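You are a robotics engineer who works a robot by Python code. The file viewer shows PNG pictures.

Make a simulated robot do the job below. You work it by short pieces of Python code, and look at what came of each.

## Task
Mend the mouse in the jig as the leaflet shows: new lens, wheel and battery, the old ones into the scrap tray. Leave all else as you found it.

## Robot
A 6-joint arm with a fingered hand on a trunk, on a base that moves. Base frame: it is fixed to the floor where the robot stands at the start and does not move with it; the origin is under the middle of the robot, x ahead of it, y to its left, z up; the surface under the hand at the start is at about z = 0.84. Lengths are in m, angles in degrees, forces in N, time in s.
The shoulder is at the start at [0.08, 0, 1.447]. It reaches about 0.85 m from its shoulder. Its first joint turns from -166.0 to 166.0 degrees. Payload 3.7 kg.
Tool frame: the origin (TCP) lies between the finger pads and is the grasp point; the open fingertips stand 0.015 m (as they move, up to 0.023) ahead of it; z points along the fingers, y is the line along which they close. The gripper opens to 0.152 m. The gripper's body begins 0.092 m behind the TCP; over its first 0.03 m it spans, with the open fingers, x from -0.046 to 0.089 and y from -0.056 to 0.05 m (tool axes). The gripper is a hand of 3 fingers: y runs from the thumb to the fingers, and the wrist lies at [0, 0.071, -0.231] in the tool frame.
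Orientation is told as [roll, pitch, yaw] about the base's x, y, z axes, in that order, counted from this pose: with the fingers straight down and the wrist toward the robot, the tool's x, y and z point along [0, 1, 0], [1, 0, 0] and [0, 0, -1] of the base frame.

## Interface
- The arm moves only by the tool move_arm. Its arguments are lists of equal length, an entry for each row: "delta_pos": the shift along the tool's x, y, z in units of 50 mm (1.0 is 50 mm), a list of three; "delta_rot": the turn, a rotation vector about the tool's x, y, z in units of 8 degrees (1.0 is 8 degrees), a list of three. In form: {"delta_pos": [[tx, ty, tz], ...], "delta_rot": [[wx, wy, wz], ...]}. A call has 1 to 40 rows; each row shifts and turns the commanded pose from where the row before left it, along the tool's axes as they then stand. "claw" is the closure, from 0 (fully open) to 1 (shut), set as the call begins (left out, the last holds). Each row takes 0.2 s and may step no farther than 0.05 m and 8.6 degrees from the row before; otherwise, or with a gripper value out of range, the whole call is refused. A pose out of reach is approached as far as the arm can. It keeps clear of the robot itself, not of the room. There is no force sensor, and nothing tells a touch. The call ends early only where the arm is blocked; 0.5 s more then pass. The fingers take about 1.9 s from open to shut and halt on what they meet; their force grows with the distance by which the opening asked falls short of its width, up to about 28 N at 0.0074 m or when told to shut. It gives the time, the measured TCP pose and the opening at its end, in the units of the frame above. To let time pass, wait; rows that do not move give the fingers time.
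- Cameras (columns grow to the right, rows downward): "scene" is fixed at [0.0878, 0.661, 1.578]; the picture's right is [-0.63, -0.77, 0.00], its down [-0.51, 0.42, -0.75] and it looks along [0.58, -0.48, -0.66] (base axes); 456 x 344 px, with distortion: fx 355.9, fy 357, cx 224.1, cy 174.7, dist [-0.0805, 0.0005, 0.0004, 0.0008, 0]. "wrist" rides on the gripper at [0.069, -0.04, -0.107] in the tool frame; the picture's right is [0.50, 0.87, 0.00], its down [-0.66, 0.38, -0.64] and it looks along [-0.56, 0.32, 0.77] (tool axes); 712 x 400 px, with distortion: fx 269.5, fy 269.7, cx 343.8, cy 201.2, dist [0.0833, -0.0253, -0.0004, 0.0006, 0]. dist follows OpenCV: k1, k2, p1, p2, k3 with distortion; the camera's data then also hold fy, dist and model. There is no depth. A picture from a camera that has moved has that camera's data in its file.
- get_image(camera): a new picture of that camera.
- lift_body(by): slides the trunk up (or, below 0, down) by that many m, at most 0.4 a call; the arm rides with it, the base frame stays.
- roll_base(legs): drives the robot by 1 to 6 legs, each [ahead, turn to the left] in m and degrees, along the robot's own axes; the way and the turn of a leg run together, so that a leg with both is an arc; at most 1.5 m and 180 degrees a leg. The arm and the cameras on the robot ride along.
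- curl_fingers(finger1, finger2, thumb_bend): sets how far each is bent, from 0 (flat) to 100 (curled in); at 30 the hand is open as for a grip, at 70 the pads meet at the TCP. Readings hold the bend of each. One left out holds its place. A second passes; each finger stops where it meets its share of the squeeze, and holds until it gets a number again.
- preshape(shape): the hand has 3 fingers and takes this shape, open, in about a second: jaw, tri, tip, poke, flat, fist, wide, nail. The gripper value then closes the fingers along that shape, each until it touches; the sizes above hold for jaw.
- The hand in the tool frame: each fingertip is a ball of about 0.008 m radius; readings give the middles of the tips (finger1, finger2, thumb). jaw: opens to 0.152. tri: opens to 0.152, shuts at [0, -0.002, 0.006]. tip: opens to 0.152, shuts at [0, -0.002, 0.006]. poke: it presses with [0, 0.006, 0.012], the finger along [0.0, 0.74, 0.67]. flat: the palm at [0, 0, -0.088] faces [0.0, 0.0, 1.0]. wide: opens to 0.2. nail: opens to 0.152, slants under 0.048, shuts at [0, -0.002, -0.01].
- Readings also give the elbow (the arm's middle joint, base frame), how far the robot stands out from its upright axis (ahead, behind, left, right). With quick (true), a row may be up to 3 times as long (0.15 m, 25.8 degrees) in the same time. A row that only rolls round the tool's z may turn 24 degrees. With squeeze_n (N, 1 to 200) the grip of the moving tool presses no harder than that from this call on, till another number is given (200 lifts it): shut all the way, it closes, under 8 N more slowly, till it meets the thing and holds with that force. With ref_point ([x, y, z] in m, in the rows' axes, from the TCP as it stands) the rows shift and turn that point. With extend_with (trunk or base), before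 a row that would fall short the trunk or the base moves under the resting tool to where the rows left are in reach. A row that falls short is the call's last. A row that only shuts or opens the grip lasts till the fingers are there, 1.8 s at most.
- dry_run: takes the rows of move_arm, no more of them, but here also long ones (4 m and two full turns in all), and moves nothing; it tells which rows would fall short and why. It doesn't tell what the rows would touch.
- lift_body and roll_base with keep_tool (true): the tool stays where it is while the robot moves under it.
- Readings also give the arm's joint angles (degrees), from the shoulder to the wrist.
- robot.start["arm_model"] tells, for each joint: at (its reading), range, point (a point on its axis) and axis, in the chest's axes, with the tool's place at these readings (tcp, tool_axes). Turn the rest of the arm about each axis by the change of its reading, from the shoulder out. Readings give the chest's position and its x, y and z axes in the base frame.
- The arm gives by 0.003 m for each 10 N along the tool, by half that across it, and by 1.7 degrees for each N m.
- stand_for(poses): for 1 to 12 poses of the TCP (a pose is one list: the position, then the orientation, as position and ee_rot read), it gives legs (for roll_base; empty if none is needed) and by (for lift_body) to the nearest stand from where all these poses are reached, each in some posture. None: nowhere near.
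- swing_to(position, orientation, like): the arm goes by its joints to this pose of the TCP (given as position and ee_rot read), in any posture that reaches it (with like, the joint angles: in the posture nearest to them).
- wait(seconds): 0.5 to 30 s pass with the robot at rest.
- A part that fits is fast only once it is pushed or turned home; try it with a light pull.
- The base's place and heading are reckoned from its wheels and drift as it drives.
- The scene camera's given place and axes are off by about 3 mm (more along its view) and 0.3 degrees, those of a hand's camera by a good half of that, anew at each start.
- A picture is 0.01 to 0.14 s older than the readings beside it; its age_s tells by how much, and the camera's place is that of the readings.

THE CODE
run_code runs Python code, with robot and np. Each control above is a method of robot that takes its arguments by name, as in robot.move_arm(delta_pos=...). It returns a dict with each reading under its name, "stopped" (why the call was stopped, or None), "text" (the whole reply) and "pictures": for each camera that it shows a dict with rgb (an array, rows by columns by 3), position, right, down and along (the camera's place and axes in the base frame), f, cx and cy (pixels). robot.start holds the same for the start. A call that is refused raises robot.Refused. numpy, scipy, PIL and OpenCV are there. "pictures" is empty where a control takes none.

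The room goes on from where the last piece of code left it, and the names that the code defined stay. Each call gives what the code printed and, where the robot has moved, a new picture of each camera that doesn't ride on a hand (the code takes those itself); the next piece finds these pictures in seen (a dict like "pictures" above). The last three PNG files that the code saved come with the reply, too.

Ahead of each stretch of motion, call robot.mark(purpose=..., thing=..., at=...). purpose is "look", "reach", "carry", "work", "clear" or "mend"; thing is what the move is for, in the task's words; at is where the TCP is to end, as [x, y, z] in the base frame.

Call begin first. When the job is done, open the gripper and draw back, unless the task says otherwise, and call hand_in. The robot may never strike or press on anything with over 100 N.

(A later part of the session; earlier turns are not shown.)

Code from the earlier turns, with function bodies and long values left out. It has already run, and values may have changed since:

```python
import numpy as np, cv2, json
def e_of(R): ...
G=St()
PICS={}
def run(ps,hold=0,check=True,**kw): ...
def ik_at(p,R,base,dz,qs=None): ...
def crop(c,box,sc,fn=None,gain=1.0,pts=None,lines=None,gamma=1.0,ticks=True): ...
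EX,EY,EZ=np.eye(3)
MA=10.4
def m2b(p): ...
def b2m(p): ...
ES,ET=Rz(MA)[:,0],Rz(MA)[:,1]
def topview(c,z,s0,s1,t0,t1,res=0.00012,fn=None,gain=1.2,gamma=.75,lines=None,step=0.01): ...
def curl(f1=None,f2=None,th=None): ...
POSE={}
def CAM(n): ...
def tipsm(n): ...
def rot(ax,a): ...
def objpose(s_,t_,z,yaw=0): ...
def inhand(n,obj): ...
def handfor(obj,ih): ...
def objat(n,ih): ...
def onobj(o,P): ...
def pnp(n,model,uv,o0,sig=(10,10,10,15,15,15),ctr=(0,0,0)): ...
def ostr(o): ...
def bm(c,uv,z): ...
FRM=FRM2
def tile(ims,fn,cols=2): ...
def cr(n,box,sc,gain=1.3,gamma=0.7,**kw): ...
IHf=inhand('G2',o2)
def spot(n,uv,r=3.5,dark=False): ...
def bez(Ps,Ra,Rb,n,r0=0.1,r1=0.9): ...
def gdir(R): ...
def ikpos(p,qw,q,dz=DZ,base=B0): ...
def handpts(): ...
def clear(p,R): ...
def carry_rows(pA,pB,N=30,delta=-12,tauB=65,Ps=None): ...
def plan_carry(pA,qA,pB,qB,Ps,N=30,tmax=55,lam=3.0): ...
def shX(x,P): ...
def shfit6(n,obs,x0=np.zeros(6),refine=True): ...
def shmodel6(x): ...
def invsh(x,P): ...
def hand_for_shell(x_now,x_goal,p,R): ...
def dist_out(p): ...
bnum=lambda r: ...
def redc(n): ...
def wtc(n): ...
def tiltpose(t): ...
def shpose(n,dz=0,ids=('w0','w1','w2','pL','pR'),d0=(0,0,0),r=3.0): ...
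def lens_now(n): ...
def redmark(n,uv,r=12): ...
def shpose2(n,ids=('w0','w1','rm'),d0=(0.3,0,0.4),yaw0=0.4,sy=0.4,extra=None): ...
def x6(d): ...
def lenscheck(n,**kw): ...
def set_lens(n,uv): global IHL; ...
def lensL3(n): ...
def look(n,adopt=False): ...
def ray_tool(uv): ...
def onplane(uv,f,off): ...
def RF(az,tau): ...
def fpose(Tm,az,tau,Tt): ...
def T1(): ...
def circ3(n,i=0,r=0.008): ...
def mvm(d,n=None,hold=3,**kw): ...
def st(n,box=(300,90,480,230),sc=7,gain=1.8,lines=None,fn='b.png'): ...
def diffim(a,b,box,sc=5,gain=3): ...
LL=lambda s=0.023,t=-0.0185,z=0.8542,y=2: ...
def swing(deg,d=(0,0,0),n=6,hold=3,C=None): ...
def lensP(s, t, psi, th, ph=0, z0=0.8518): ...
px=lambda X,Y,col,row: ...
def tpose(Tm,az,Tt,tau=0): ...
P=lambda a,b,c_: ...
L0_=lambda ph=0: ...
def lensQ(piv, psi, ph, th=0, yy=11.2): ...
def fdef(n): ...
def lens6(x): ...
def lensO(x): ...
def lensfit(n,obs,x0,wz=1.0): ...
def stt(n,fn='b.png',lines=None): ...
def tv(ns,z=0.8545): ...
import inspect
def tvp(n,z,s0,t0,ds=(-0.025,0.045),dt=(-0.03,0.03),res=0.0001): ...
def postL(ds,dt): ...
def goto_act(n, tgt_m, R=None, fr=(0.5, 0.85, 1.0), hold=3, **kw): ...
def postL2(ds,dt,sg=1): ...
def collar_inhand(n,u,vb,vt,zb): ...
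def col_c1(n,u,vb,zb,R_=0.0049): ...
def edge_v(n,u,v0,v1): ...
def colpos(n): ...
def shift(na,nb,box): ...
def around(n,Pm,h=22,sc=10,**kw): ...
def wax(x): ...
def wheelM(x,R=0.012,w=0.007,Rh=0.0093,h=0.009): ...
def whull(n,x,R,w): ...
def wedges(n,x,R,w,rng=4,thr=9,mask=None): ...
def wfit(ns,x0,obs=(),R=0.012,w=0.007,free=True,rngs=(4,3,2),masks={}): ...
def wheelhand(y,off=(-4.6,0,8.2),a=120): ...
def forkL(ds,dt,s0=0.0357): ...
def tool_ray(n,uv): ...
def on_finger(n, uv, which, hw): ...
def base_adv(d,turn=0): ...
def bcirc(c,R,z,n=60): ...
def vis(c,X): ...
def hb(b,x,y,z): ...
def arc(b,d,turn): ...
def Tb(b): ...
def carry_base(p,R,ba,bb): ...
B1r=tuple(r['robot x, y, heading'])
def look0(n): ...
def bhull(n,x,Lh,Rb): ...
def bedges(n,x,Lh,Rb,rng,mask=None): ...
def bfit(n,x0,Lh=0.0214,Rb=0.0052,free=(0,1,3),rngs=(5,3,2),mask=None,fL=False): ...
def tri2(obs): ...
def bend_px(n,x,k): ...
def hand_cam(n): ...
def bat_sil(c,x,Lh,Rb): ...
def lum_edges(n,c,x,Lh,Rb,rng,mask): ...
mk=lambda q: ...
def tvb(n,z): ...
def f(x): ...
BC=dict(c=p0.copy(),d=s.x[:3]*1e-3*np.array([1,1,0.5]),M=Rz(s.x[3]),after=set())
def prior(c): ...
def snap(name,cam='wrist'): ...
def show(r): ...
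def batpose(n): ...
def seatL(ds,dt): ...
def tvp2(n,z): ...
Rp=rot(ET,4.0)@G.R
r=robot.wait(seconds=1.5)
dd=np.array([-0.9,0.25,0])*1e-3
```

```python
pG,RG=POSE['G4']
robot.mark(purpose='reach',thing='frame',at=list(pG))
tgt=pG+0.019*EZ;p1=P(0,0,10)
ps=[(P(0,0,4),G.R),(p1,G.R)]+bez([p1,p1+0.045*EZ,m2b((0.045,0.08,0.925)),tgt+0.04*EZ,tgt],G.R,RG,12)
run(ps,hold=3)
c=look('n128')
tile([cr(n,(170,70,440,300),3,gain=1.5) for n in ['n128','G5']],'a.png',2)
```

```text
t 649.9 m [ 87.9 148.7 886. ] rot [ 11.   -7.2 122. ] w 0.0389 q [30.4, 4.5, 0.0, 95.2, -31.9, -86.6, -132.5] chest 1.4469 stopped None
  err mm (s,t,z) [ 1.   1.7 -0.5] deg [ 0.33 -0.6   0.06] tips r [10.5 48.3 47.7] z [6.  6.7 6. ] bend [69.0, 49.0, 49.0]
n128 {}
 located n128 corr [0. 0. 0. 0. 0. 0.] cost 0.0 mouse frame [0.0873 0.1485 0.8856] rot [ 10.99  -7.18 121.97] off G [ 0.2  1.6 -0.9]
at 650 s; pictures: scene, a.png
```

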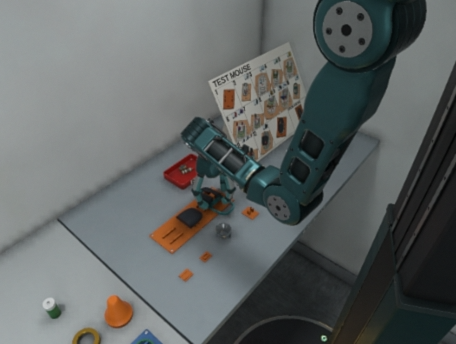

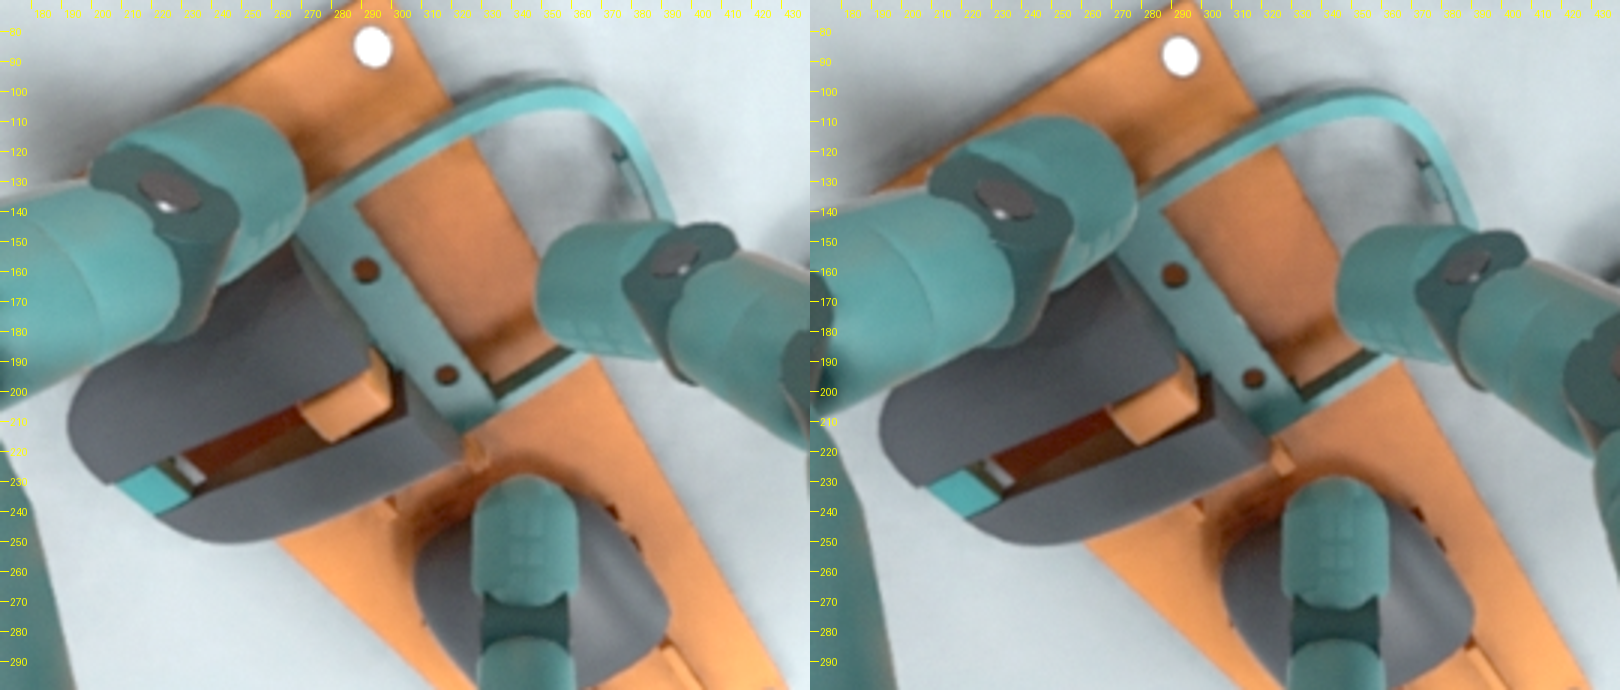

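```python
def dark(n,uv,r=4.5):
    im=PICS[n]['rgb'].astype(float);g=im[...,1];u,v=uv
    for it in range(4):
        Y,X=np.mgrid[int(v)-7:int(v)+8,int(u)-7:int(u)+8];m=np.hypot(X-u,Y-v)<r+1.5;ring=(np.hypot(X-u,Y-v)>r+0.5)&(np.hypot(X-u,Y-v)<r+2.5)
        col=im[Y,X];bg=np.median(col[ring],0);w=np.linalg.norm(col-bg,axis=2);w=np.clip(w/np.percentile(w[m],75),0,1);w=np.where(w>0.35,w,0)*m;u,v=(w*X).sum()/w.sum(),(w*Y).sum()/w.sum()
    return np.array([u,v])
oF0=objpose(0.112,0.149,0.858)
tile([cr(n,(200,125,340,250),6,gain=1.6,pts=onobj(o,[FRM[k] for k in FRM])) for n,o in (('n128',oF0),('F6',objpose(0,0,0.867)))],'a.png',2)
for n,o in (('F6',objpose(0,0,0.867)),('F8',objat('F8',IHf)),('G3',oF0),('G4',oF0)):
    p,R=POSE[n];T=p+PICS[n]['tips']@R.T;print(n,((T-o[0])@o[1]*1e3).round(1).tolist(),ostr(o))
```

```text
F6 [[-34.1, 0.1, 7.6], [-7.7, 34.8, 1.5], [-6.2, -35.5, -1.1]] (array([0.   , 0.   , 0.867]), array([0., 0., 0.]))
F8 [[-34.2, -3.1, 4.5], [-7.4, 34.8, -0.6], [-5.5, -33.9, -3.3]] (array([-0.0009,  0.0013,  0.9008]), array([ 0.78,  1.67, -2.52]))
G3 [[-35.2, -2.5, 4.5], [-6.9, 35.8, -2.0], [-6.5, -33.2, -3.3]] (array([0.112, 0.149, 0.858]), array([0., 0., 0.]))
G4 [[-35.1, -2.7, 5.0], [-6.3, 39.1, -1.8], [-1.9, -40.3, -2.2]] (array([0.112, 0.149, 0.858]), array([0., 0., 0.]))
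at 650 s; pictures: a.png
```

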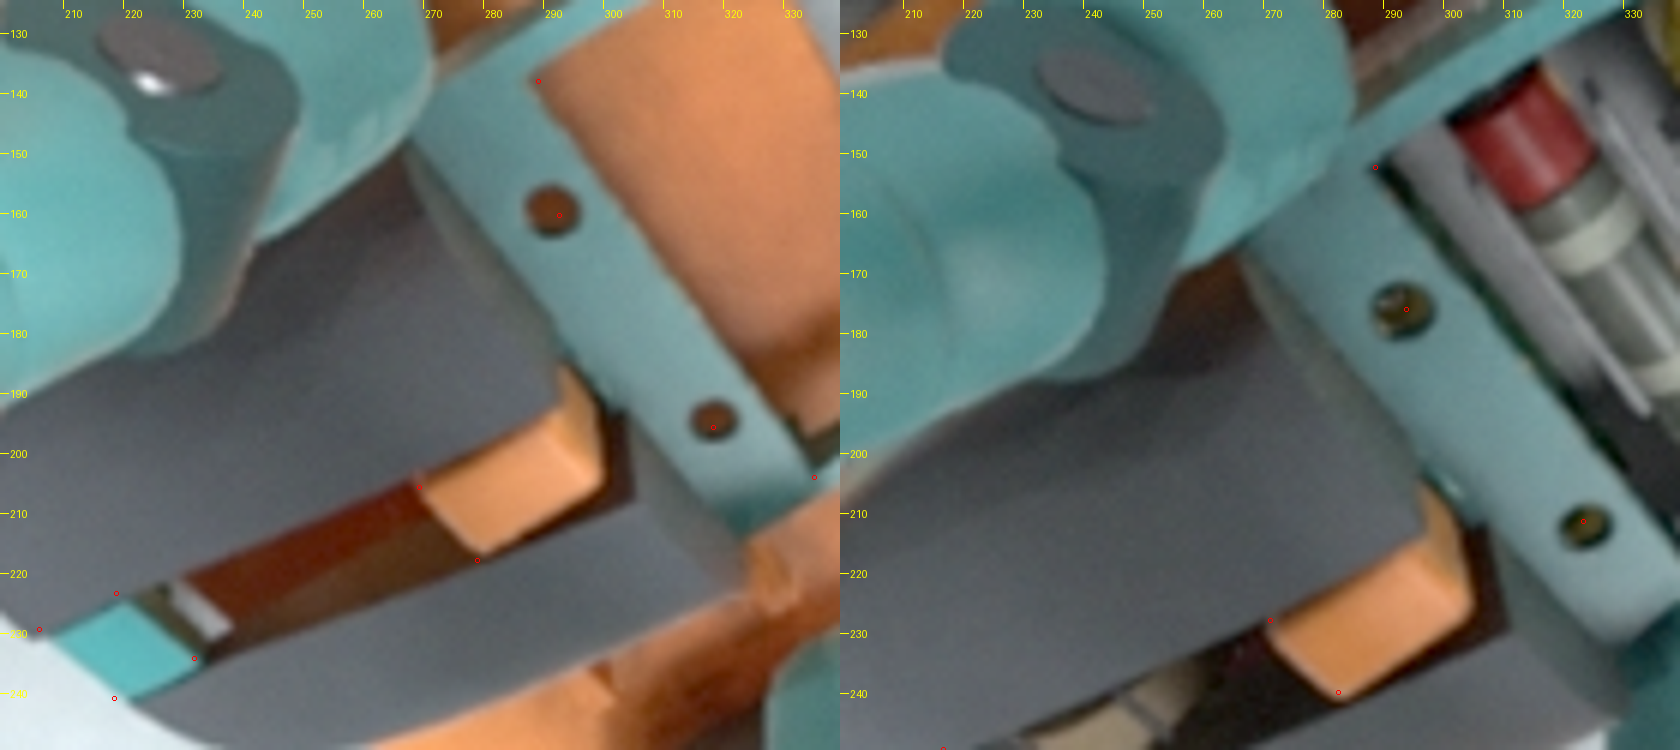

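```python
uvF={'hR':dark('n128',(291.5,159.3)),'hL':dark('n128',(318.3,194.3),3.6),'cR':(287.7,137.6),'dFR':(268.8,205.2),'dFL':(279.8,216.9),'nRR':(220.3,224.2),'nRL':(233,234.6),'nFR':(208,230.6),'nFL':(221.3,241.2)}
print(uvF)
oF=pnp('n128',FRM,uvF,oF0,sig=(10,10,0.7,2,2,10))
p,R=POSE['n128'];T=p+PICS['n128']['tips']@R.T;print(((T-oF[0])@oF[1]*1e3).round(1))
# closed tips, as they will be
Tc=np.array([[-0.866*0.0405,0.5*0.0405,0.0063],[0,-0.0405,0.0068]]);rel=(p+Tc@R.T-oF[0])@oF[1]*1e3;print(rel.round(1))
```

```text
{'hR': array([291.6538, 159.84  ]), 'hL': array([318.4883, 194.8025]), 'cR': (287.7, 137.6), 'dFR': (268.8, 205.2), 'dFL': (279.8, 216.9), 'nRR': (220.3, 224.2), 'nRL': (233, 234.6), 'nFR': (208, 230.6), 'nFL': (221.3, 241.2)}
pnp n128 res px 0.6400000000000001 sd [0.2  0.27 0.51 0.67 0.37 0.2 ] pose [0.112  0.1488 0.8575] [0.56 0.14 1.57]
[[-36.3   0.2  24.6]
 [ -3.3  42.8  16.3]
 [ -1.6 -39.9  16.6]]
[[ -7.   36.1  17.5]
 [ -5.9 -34.   16.8]]
at 650 s; pictures: none, as the robot has not moved
```

```python
ims=[np.array(topview(CAM(n),0.8505,0.085,0.150,0.095,0.205,res=0.00016,gain=1.4,step=0.01)) for n in ['F0','n128','G5','F8']]
tile(ims,'a.png',2)
```

```text
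at 650 s; pictures: a.png
```

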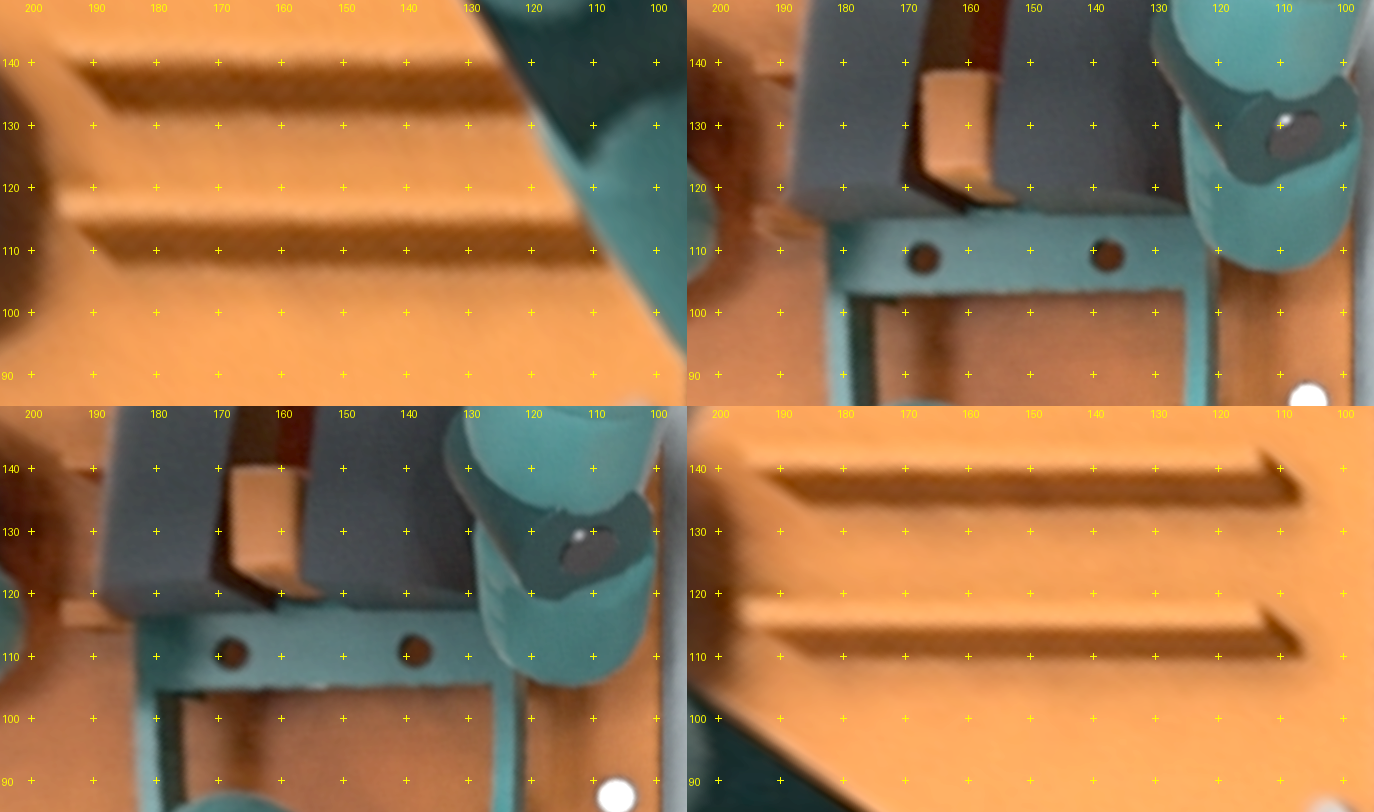

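```python
r=curl(69.5,52,51.5)
run([(P(-0.6,-1.0,-6),G.R),(P(-0.6,-1.0,-12),G.R),(P(-0.6,-1.0,-16.5),G.R),(P(-0.6,-1.0,-19.2),G.R)],hold=3)
c=look('n129')
p,R=POSE['n129'];T=p+PICS['n129']['tips']@R.T;print(((T-oF[0])@oF[1]*1e3).round(1))
tile([cr(n,(170,70,440,300),3,gain=1.5) for n in ['n129','G4']],'a.png',2)
```

```text
t 650.7 m [ 87.9 148.7 886. ] rot [ 11.   -7.2 122. ] w 0.036 q [30.4, 4.5, 0.0, 95.2, -31.9, -86.6, -132.5] chest 1.4474 stopped None
  err mm (s,t,z) [ 1.   1.7 -0.5] deg [ 0.33 -0.6   0.06] tips r [10.5 42.2 44.9] z [6.  5.9 6.3] bend [69.0, 52.0, 50.0]
[(69.0, np.float64(0.0105), 0.006), (52.0, np.float64(0.0422), 0.0059), (50.0, np.float64(0.0449), 0.0063)]
t 652.2 m [ 85.8 147.  867.5] rot [ 11.   -7.2 122. ] w 0.036 q [30.7, 4.3, 0.0, 91.5, -32.0, -83.0, -130.6] chest 1.4474 stopped None
  err mm (s,t,z) [-0.4  1.   0.2] deg [ 0.33 -0.6   0.06] tips r [10.5 42.2 44.9] z [6.  5.9 6.3] bend [69.0, 52.0, 50.0]
n129 {'r1': array([1.7, 1.4])}
 located n129 corr [ 0.4 -0.7 -0.1 -0.1 -0.1  0.1] cost 2.2 mouse frame [0.0858 0.1465 0.8672] rot [ 10.96  -7.13 121.97] off G [-0.5  0.4 -0. ]
[[-37.8  -2.    6.2]
 [ -7.4  35.3  -0.7]
 [ -4.7 -39.7  -1.7]]
at 652 s; pictures: scene, a.png
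```

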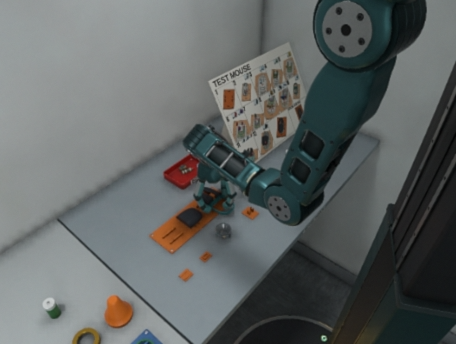

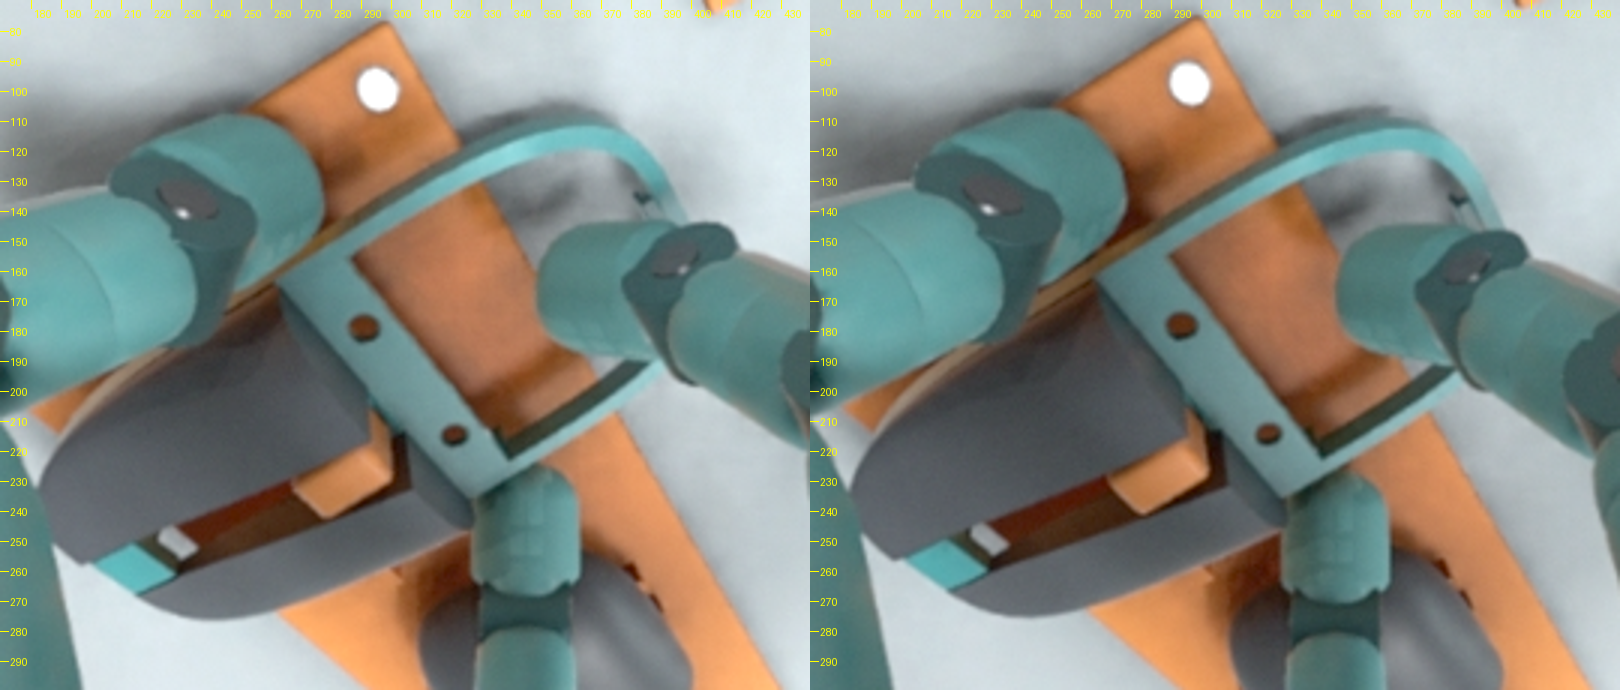

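```python
mvm([0.3,0.7,-1.1],n=1,hold=1)
r=curl(69.5,57,55)
c=look('n130')
p,R=POSE['n130'];T=p+PICS['n130']['tips']@R.T;print(((T-oF[0])@oF[1]*1e3).round(1))
tile([cr(n,(170,70,440,300),3,gain=1.5) for n in ['n130','G3']],'a.png',2)
```

```text
t 653.1 m [ 85.7 148.2 866.4] rot [ 11.   -7.1 121.9] w 0.0344 q [30.5, 4.2, 0.0, 91.3, -32.2, -83.0, -130.2] chest 1.4474 stopped None
  err mm (s,t,z) [-0.8  1.5  0.2] deg [ 0.24 -0.65 -0.04] tips r [10.5 42.2 42.1] z [6.  5.9 6.6] bend [69.0, 52.0, 52.0]
t 654.2 m [ 86.2 148.3 866.9] rot [ 11.   -7.2 122. ] w 0.0259 q [30.6, 4.3, 0.0, 91.3, -32.0, -83.1, -130.4] chest 1.4475 stopped None
  err mm (s,t,z) [-0.4  1.6  0.7] deg [ 0.33 -0.6   0.06] tips r [10.5 45.1 34.9] z [6.  7.9 6.6] bend [69.0, 50.0, 56.0]
[(69.0, np.float64(0.0105), 0.006), (50.0, np.float64(0.0451), 0.0079), (56.0, np.float64(0.0349), 0.0066)]
n130 {'r1': array([-1.1,  0.4])}
 located n130 corr [-0.5  0.  -0.   0.   0.1 -0.2] cost 0.7 mouse frame [0.086  0.1477 0.8665] rot [ 11.04  -7.17 122.  ] off G [-0.7  0.9  0.3]
[[-37.6  -0.8   5.4]
 [ -7.   39.4  -3.6]
 [ -9.4 -29.8  -1.7]]
at 654 s; pictures: scene, a.png
```

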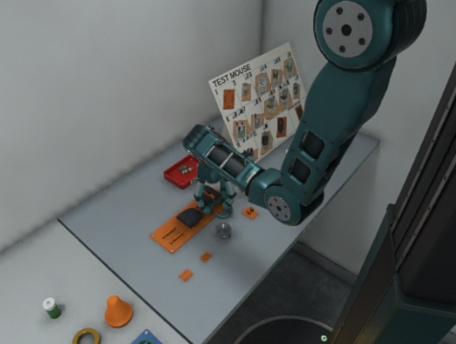

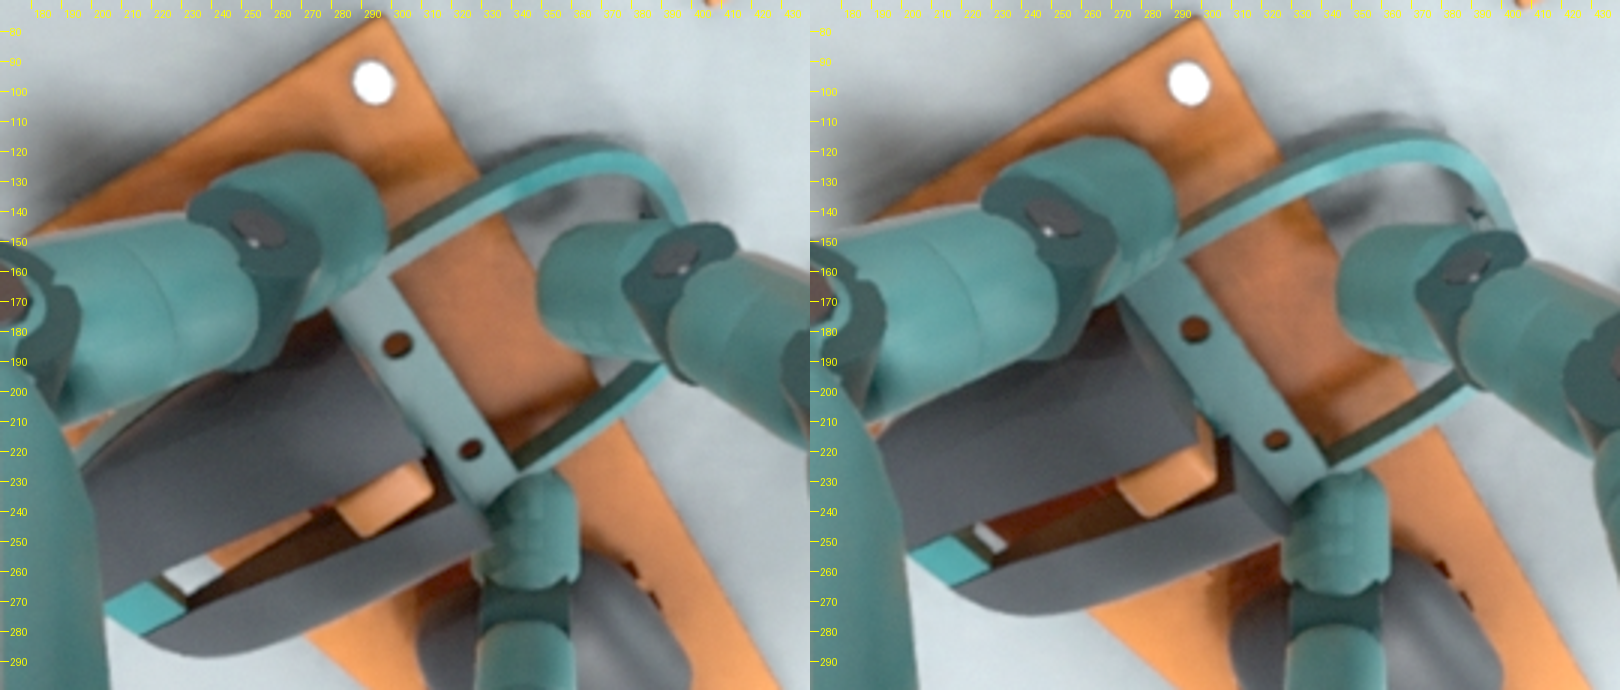

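```python
tile([cr('n130',(195,145,355,295),8,gain=1.8)],'a.png',1)
```

```text
at 654 s; pictures: a.png
```

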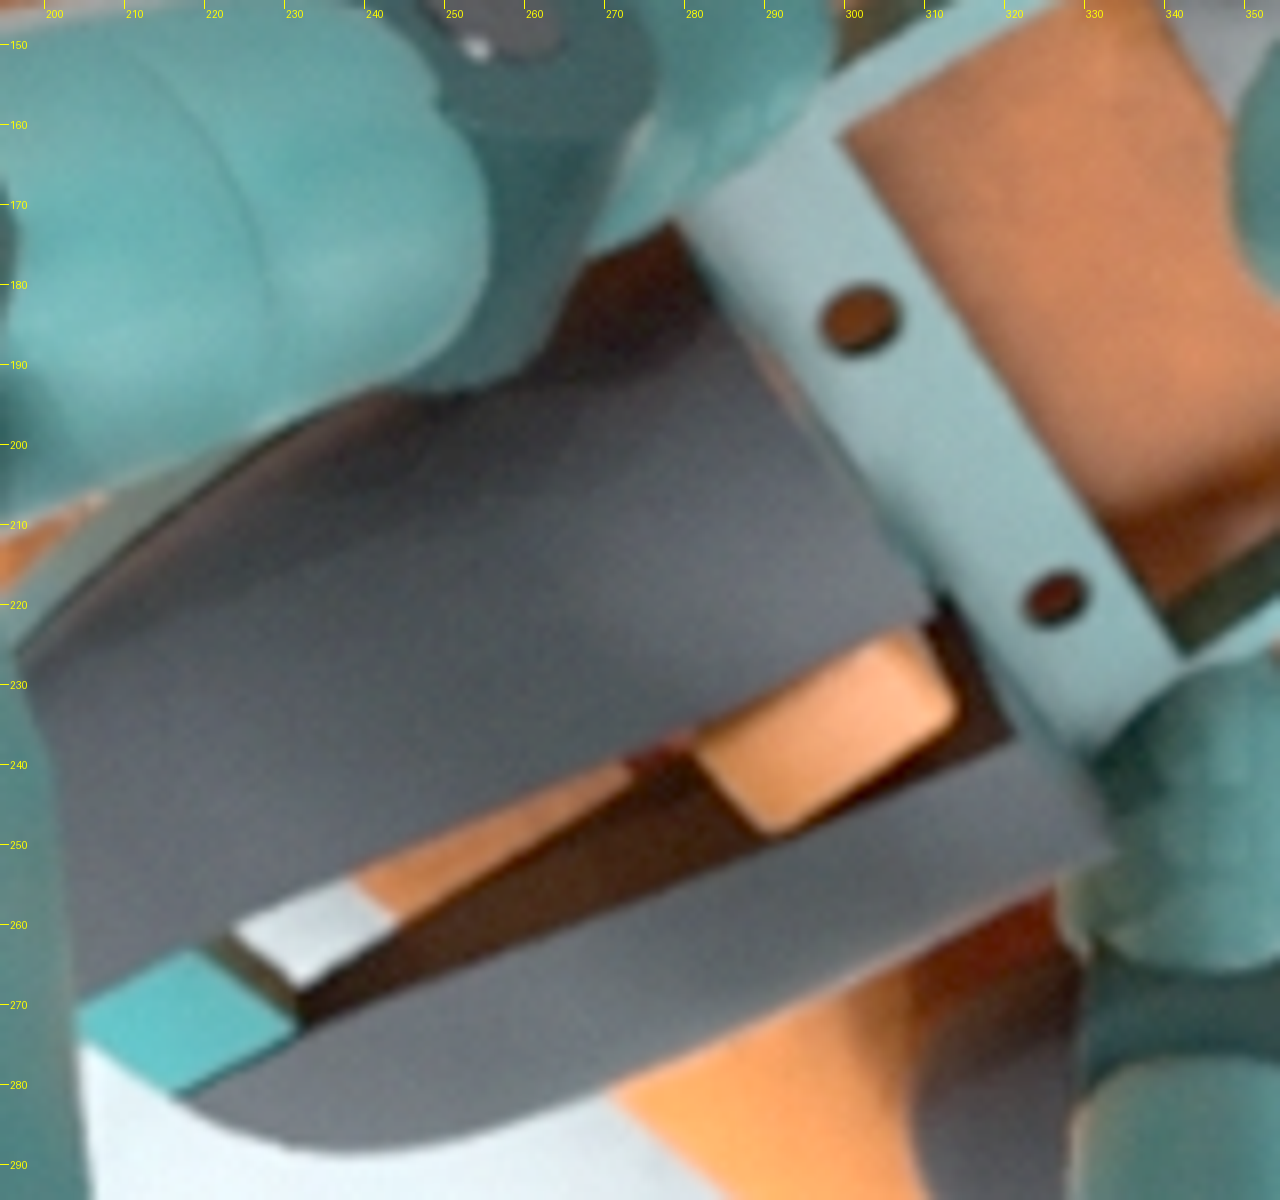

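```python
uv={'hR':dark('n130',(302,184.4)),'hL':dark('n130',(326.4,219.3),3.8),'cR':(299.2,161.8),'cL':(343,226.8),'dFR':(281,238),'dFL':(291,249.3),'nRR':(218.4,263),'nRL':(231.8,273),'nFR':(203,271.8),'nFL':(216.2,281.7)}
o130=pnp('n130',FRM,uv,oF,sig=(10,10,5,15,20,10))
p,R=POSE['n130'];T=p+PICS['n130']['tips']@R.T;print(((T-o130[0])@o130[1]*1e3).round(1))
print('rear bottom',(b2m(onobj(o130,[[-0.0595,0,-0.007]]))*1e3).round(1))
```

```text
pnp n130 res px 0.8400000000000001 sd [0.19 0.27 0.4  0.5  0.34 0.19] pose [0.1106 0.1537 0.8583] [-3.6  -9.55 -1.19]
[[-34.7  -8.1  10.2]
 [ -8.   34.3  -0.5]
 [ -6.8 -34.9  -3.8]]
rear bottom [[ 53.1 154.4 841.5]]
at 654 s; pictures: none, as the robot has not moved
```

```python
IHF=inhand('n130',o130)
hp,hR=handfor(objpose(-0.0004,-0.0003,0.867),IHF);print(b2m(hp),e_of(hR)-[0,0,MA],ik_at(hp,hR,B1r,0)[:2],ik_at(hp+0.045*EZ,hR,B1r,0)[:2])
robot.mark(purpose='carry',thing='frame',at=list(hp))
run([(P(0,0,2.5),G.R),(P(0,0,7),G.R),(P(0,0,13),G.R)],hold=1)
c=look('n131')
for nm,bx in (('holes',(292,175,335,226)),('dpi',(278,225,316,252)),('nose',(203,260,236,284))): print(nm,shift('n130','n131',bx))
tile([cr(n,(170,70,440,300),3,gain=1.5) for n in ['n130','n131']],'a.png',2)
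```

```text
[-0.0232 -0.0075  0.8787] [ 17.2373 -15.3533 122.2734] (array([  63.7841,    3.172 ,    0.    ,   94.6843,  -21.4459,  -78.4143, -167.674 ]), np.float64(8.652941766636273e-13)) (array([  63.7843,    3.8382,    0.    ,  103.6917,  -21.0092,  -87.4341, -171.201 ]), np.float64(2.6820405754232024e-13))
t 655.1 m [ 85.3 147.8 879.8] rot [ 11.4  -7.  121.9] w 0.0271 q [30.5, 4.2, 0.0, 94.0, -32.1, -85.4, -131.9] chest 1.4474 stopped None
  err mm (s,t,z) [-1.3  1.1  0.6] deg [-0.05 -0.37  0.01] tips r [10.5 43.9 36.1] z [6.  8.1 5.7] bend [69.0, 51.0, 55.0]
n131 {}
 located n131 corr [0. 0. 0. 0. 0. 0.] cost 0.0 mouse frame [0.085  0.1482 0.879 ] rot [ 11.31  -7.05 121.92] off G [-1.8  1.2 -0.2]
holes (np.float64(-1.875), np.float64(-1.375), 0.89)
dpi (np.float64(-4.625), np.float64(-1.875), 0.97)
nose (np.float64(2.0), np.float64(-6.0), 0.55)
at 655 s; pictures: scene, a.png
```

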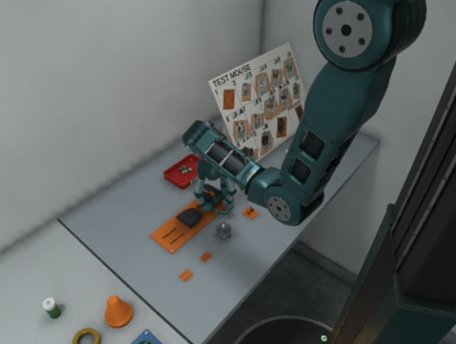

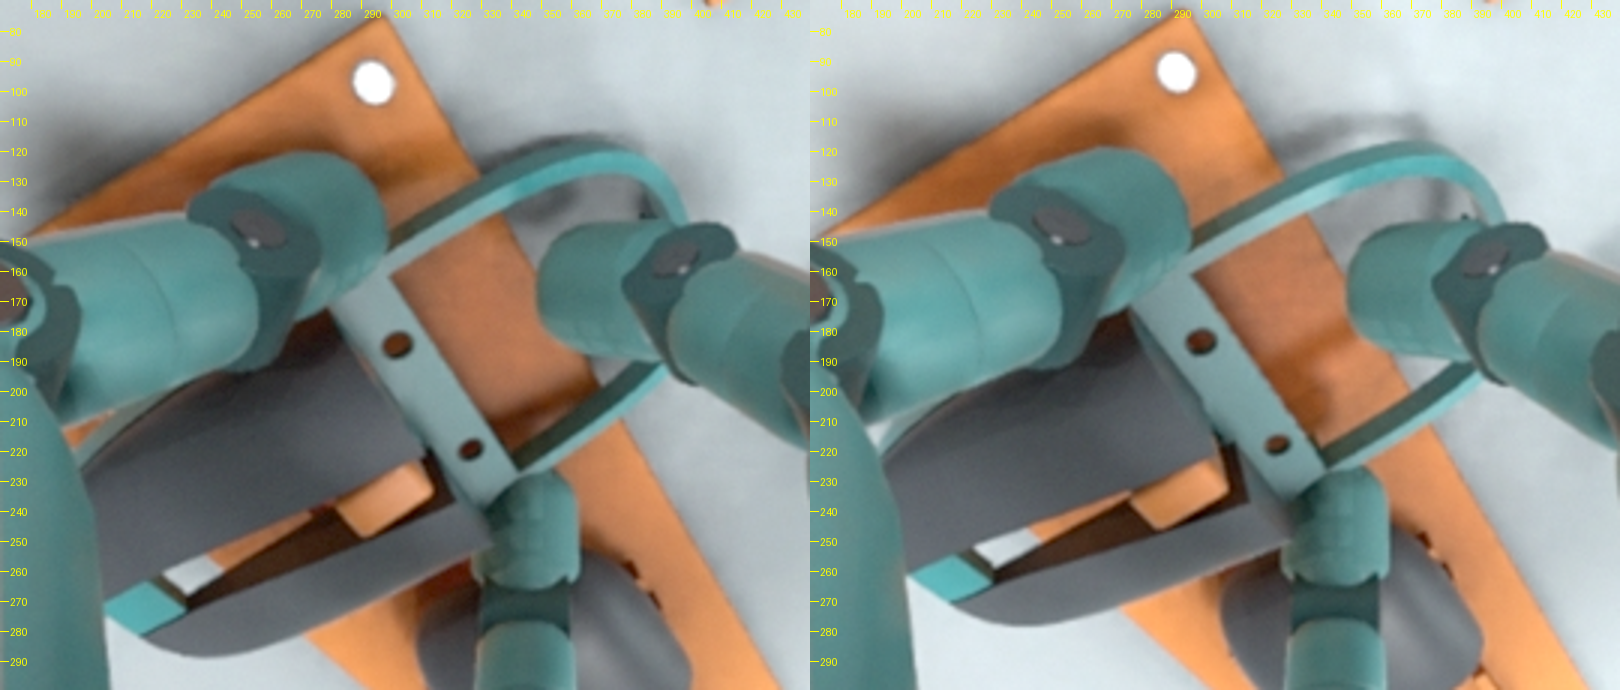

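```python
tile([cr('n131',(195,145,355,295),8,gain=1.8)],'a.png',1)
```

```text
at 655 s; pictures: a.png
```

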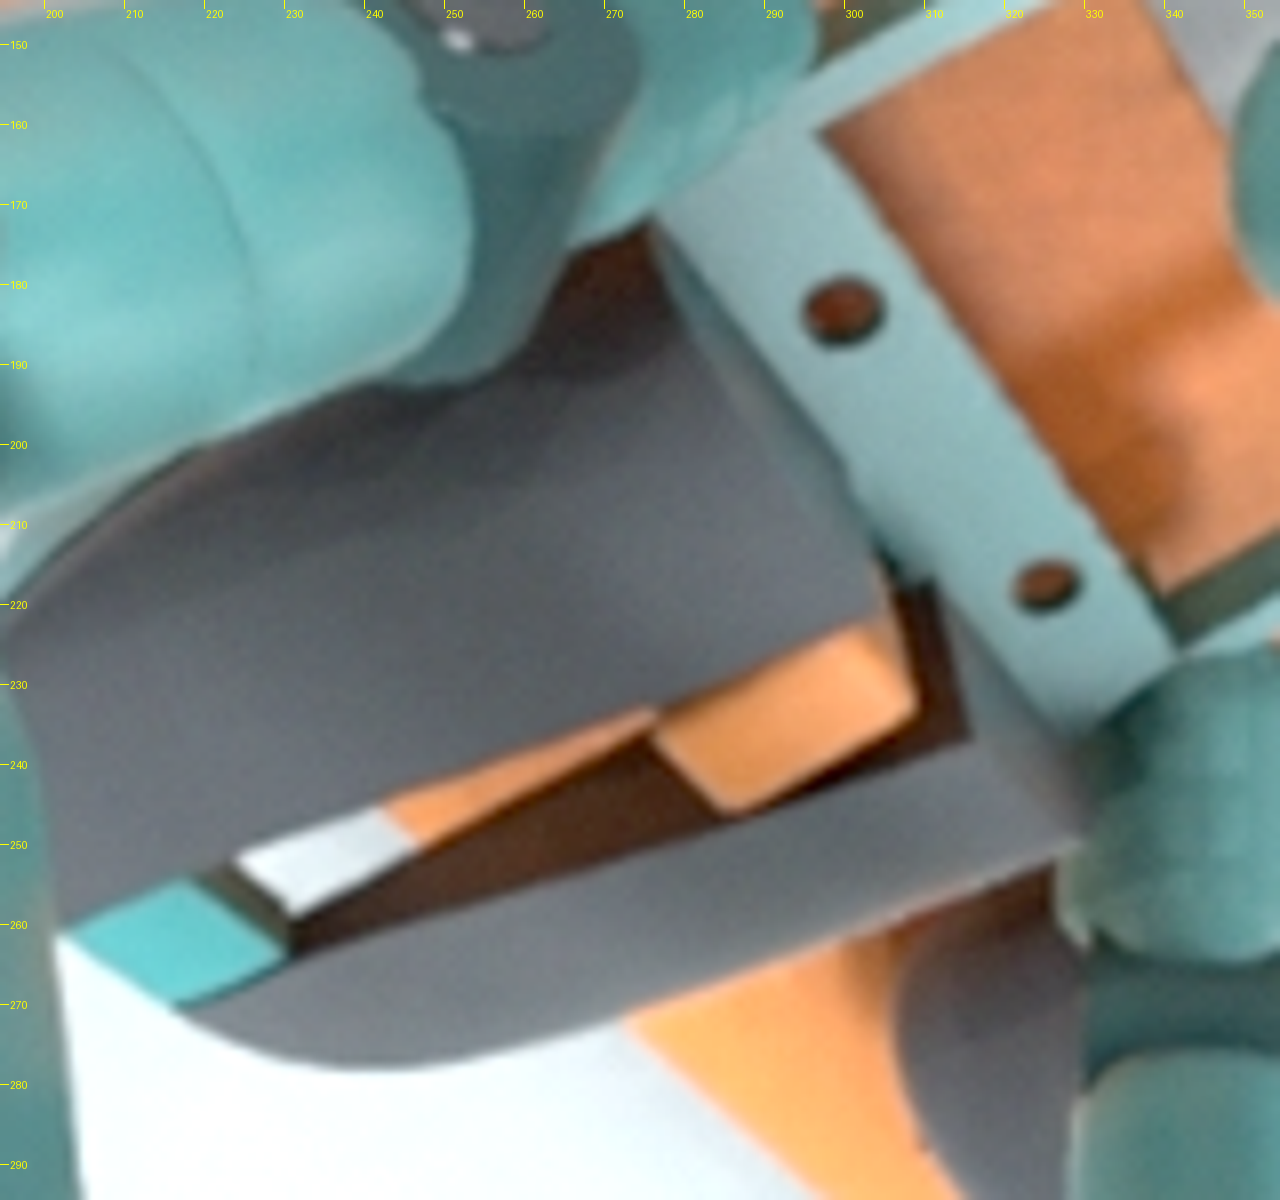

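```python
uv131={'hR':dark('n131',(299.8,183.4)),'hL':dark('n131',(325.3,217.8),3.8),'cR':(296.3,160.8),'cL':(341.8,226.2),'dFR':(275.4,236),'dFL':(285.8,246.6),'nRR':(217,254),'nRL':(230.8,264),'nFR':(202.6,261.2),'nFL':(216,270.8)}
o131=pnp('n131',FRM,uv131,objat('n131',IHF),sig=(10,10,5,15,20,10))
IHF=inhand('n131',o131);p,R=POSE['n131'];T=p+PICS['n131']['tips']@R.T;print(((T-o131[0])@o131[1]*1e3).round(1))
hp,hR=handfor(objpose(-0.0004,-0.0003,0.867),IHF);print(b2m(hp),e_of(hR)-[0,0,MA],ik_at(hp,hR,B1r,0)[:2],ik_at(hp+0.035*EZ,hR,B1r,0)[:2])
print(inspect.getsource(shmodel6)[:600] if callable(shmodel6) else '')
```

```text
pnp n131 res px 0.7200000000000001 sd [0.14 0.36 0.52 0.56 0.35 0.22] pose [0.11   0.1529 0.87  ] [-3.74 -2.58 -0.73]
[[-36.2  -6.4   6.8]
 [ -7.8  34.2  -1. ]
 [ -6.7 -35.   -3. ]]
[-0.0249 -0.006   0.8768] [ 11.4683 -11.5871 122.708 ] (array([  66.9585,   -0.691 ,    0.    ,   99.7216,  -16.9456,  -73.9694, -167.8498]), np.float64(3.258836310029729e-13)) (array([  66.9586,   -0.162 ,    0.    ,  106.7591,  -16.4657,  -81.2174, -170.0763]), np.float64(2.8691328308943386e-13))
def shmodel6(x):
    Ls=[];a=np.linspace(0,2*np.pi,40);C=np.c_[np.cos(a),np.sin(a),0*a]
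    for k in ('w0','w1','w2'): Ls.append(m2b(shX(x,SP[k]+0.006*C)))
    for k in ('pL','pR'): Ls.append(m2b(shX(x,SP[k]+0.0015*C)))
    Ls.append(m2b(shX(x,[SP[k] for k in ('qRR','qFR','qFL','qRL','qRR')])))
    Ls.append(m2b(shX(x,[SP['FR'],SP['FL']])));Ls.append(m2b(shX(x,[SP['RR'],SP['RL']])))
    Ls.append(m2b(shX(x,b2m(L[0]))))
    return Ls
at 655 s; pictures: none, as the robot has not moved
```

```python
corr=m2b((0,0,0))*0
hov=hp+0.022*EZ-(0.0*ES+0.0012*ET)
ps=bez([G.p,G.p+0.035*EZ,hov+0.018*EZ+0.06*ET+0.04*ES,hov+0.016*EZ,hov],G.R,hR,14,r0=0.1,r1=0.85)
run(ps,hold=3)
c=look('n132')
for nm,bx in (('holes',(290,174,333,224)),('dpi',(274,222,312,249)),('nose',(203,252,234,272))): print(nm,shift('n131','n132',bx))
o=objat('n132',IHF);print('frame',ostr(o));x=shpose2('n132',ids=('w0','w1'),yaw0=0)
crop(CAM('n132'),(150,50,480,310),4,'a.png',gain=1.5,gamma=0.7,pts=onobj(o,[FRM[k] for k in FRM]))
```

```text
t 658.6 m [-26.3  -6.2 898. ] rot [ 11.  -11.1 122.7] w 0.0271 q [67.6, -1.1, 0.0, 104.9, -16.3, -77.9, -169.2] chest 1.4474 stopped None
  err mm (s,t,z) [-1.3  1.1 -0.8] deg [-0.16 -0.65 -0.06] tips r [10.5 43.9 36.1] z [6.  8.1 5.7] bend [69.0, 51.0, 55.0]
n132 {'jRR': array([ 0.6, -1.4]), 'r1': array([-0.5,  0.1])}
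 located n132 corr [ 0.2  0.6 -0.4  0.   0.1  1.3] cost 2.8 mouse frame [-0.0261 -0.0057  0.8975] rot [ 10.95 -11.13 122.82] off G [-1.4  1.3 -1.3]
holes (np.float64(0.125), np.float64(0.25), 0.69)
dpi (np.float64(-0.375), np.float64(-0.125), 0.97)
nose (np.float64(0.125), np.float64(-1.0), 0.97)
frame (array([-0.0015,  0.0001,  0.888 ]), array([-0.11, -0.68,  0.01]))
n132 shell [4.31 2.36 0.5 ] res [[0.4, -0.9], [-0.5, 2.7]]
at 659 s; pictures: scene, a.png
```

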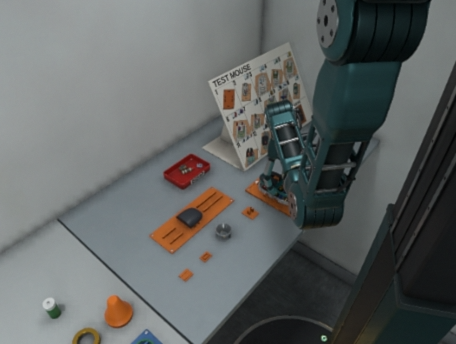

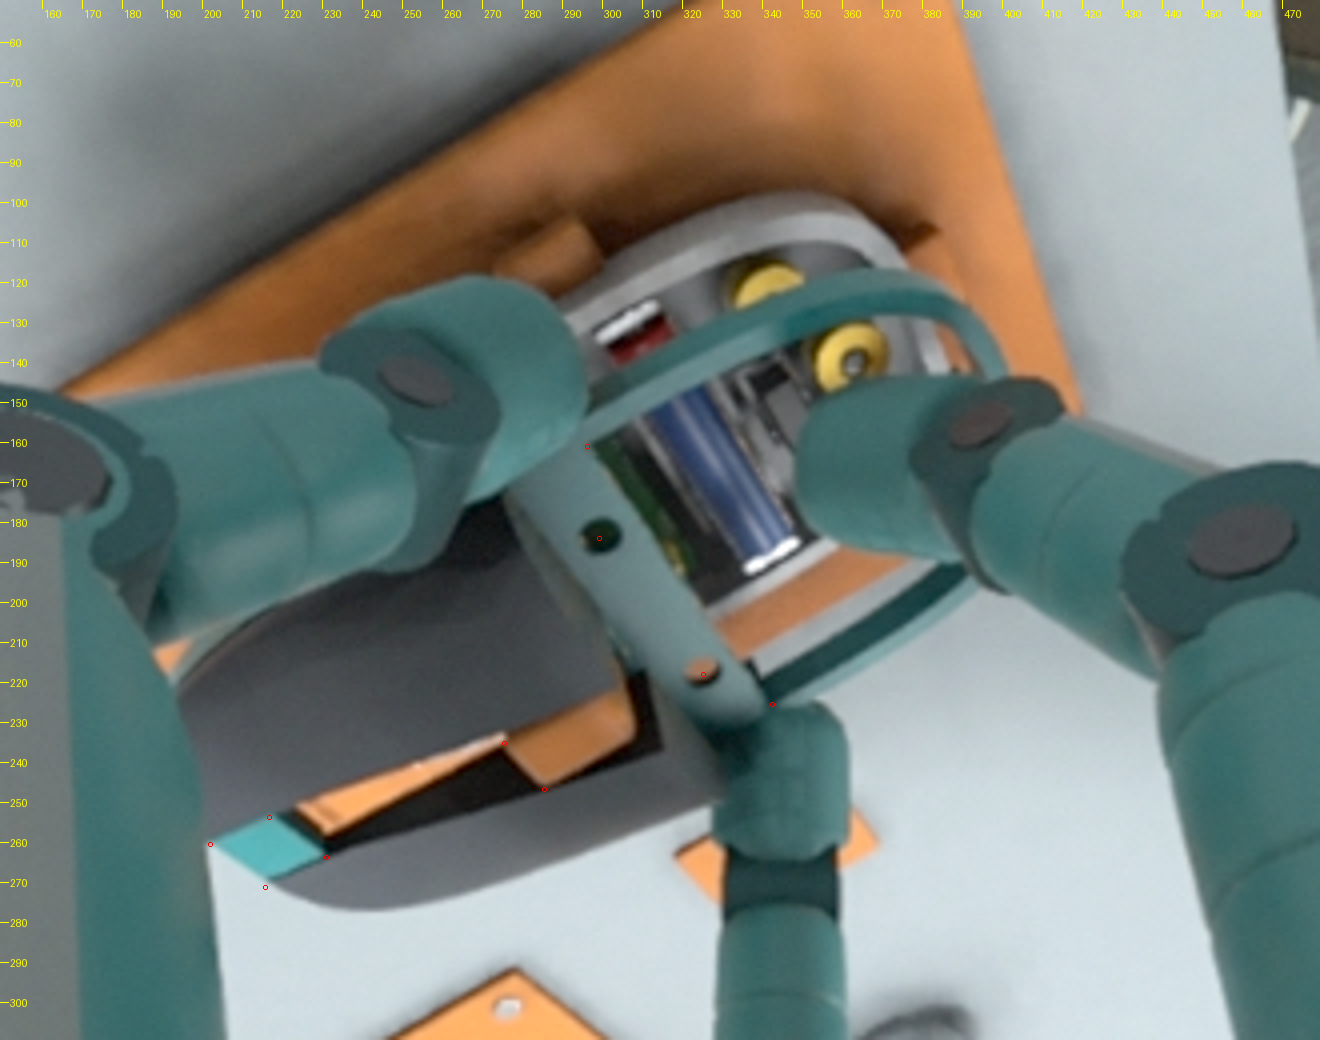

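```python
tile([cr('F2',(185,100,405,285),7,gain=1.8)],'a.png',1)
c=CAM('n132')
print('plates',(bm(c,[(306.3,130),(342.3,188.3)],0.8587)*1e3).round(2),'w1',(bm(c,[spot('n132',np.array([362.7,140.]),3)],0.8592)*1e3).round(2))
tile([cr('n132',(285,110,385,205),10,gain=1.8,lines=seatL(-0.4,-0.3))],'b.png',1)
```

```text
plates [[-21.81 -23.61 858.7 ]
 [-21.25  23.39 858.7 ]] w1 [[-47.01   0.36 859.2 ]]
at 659 s; pictures: a.png, b.png
```

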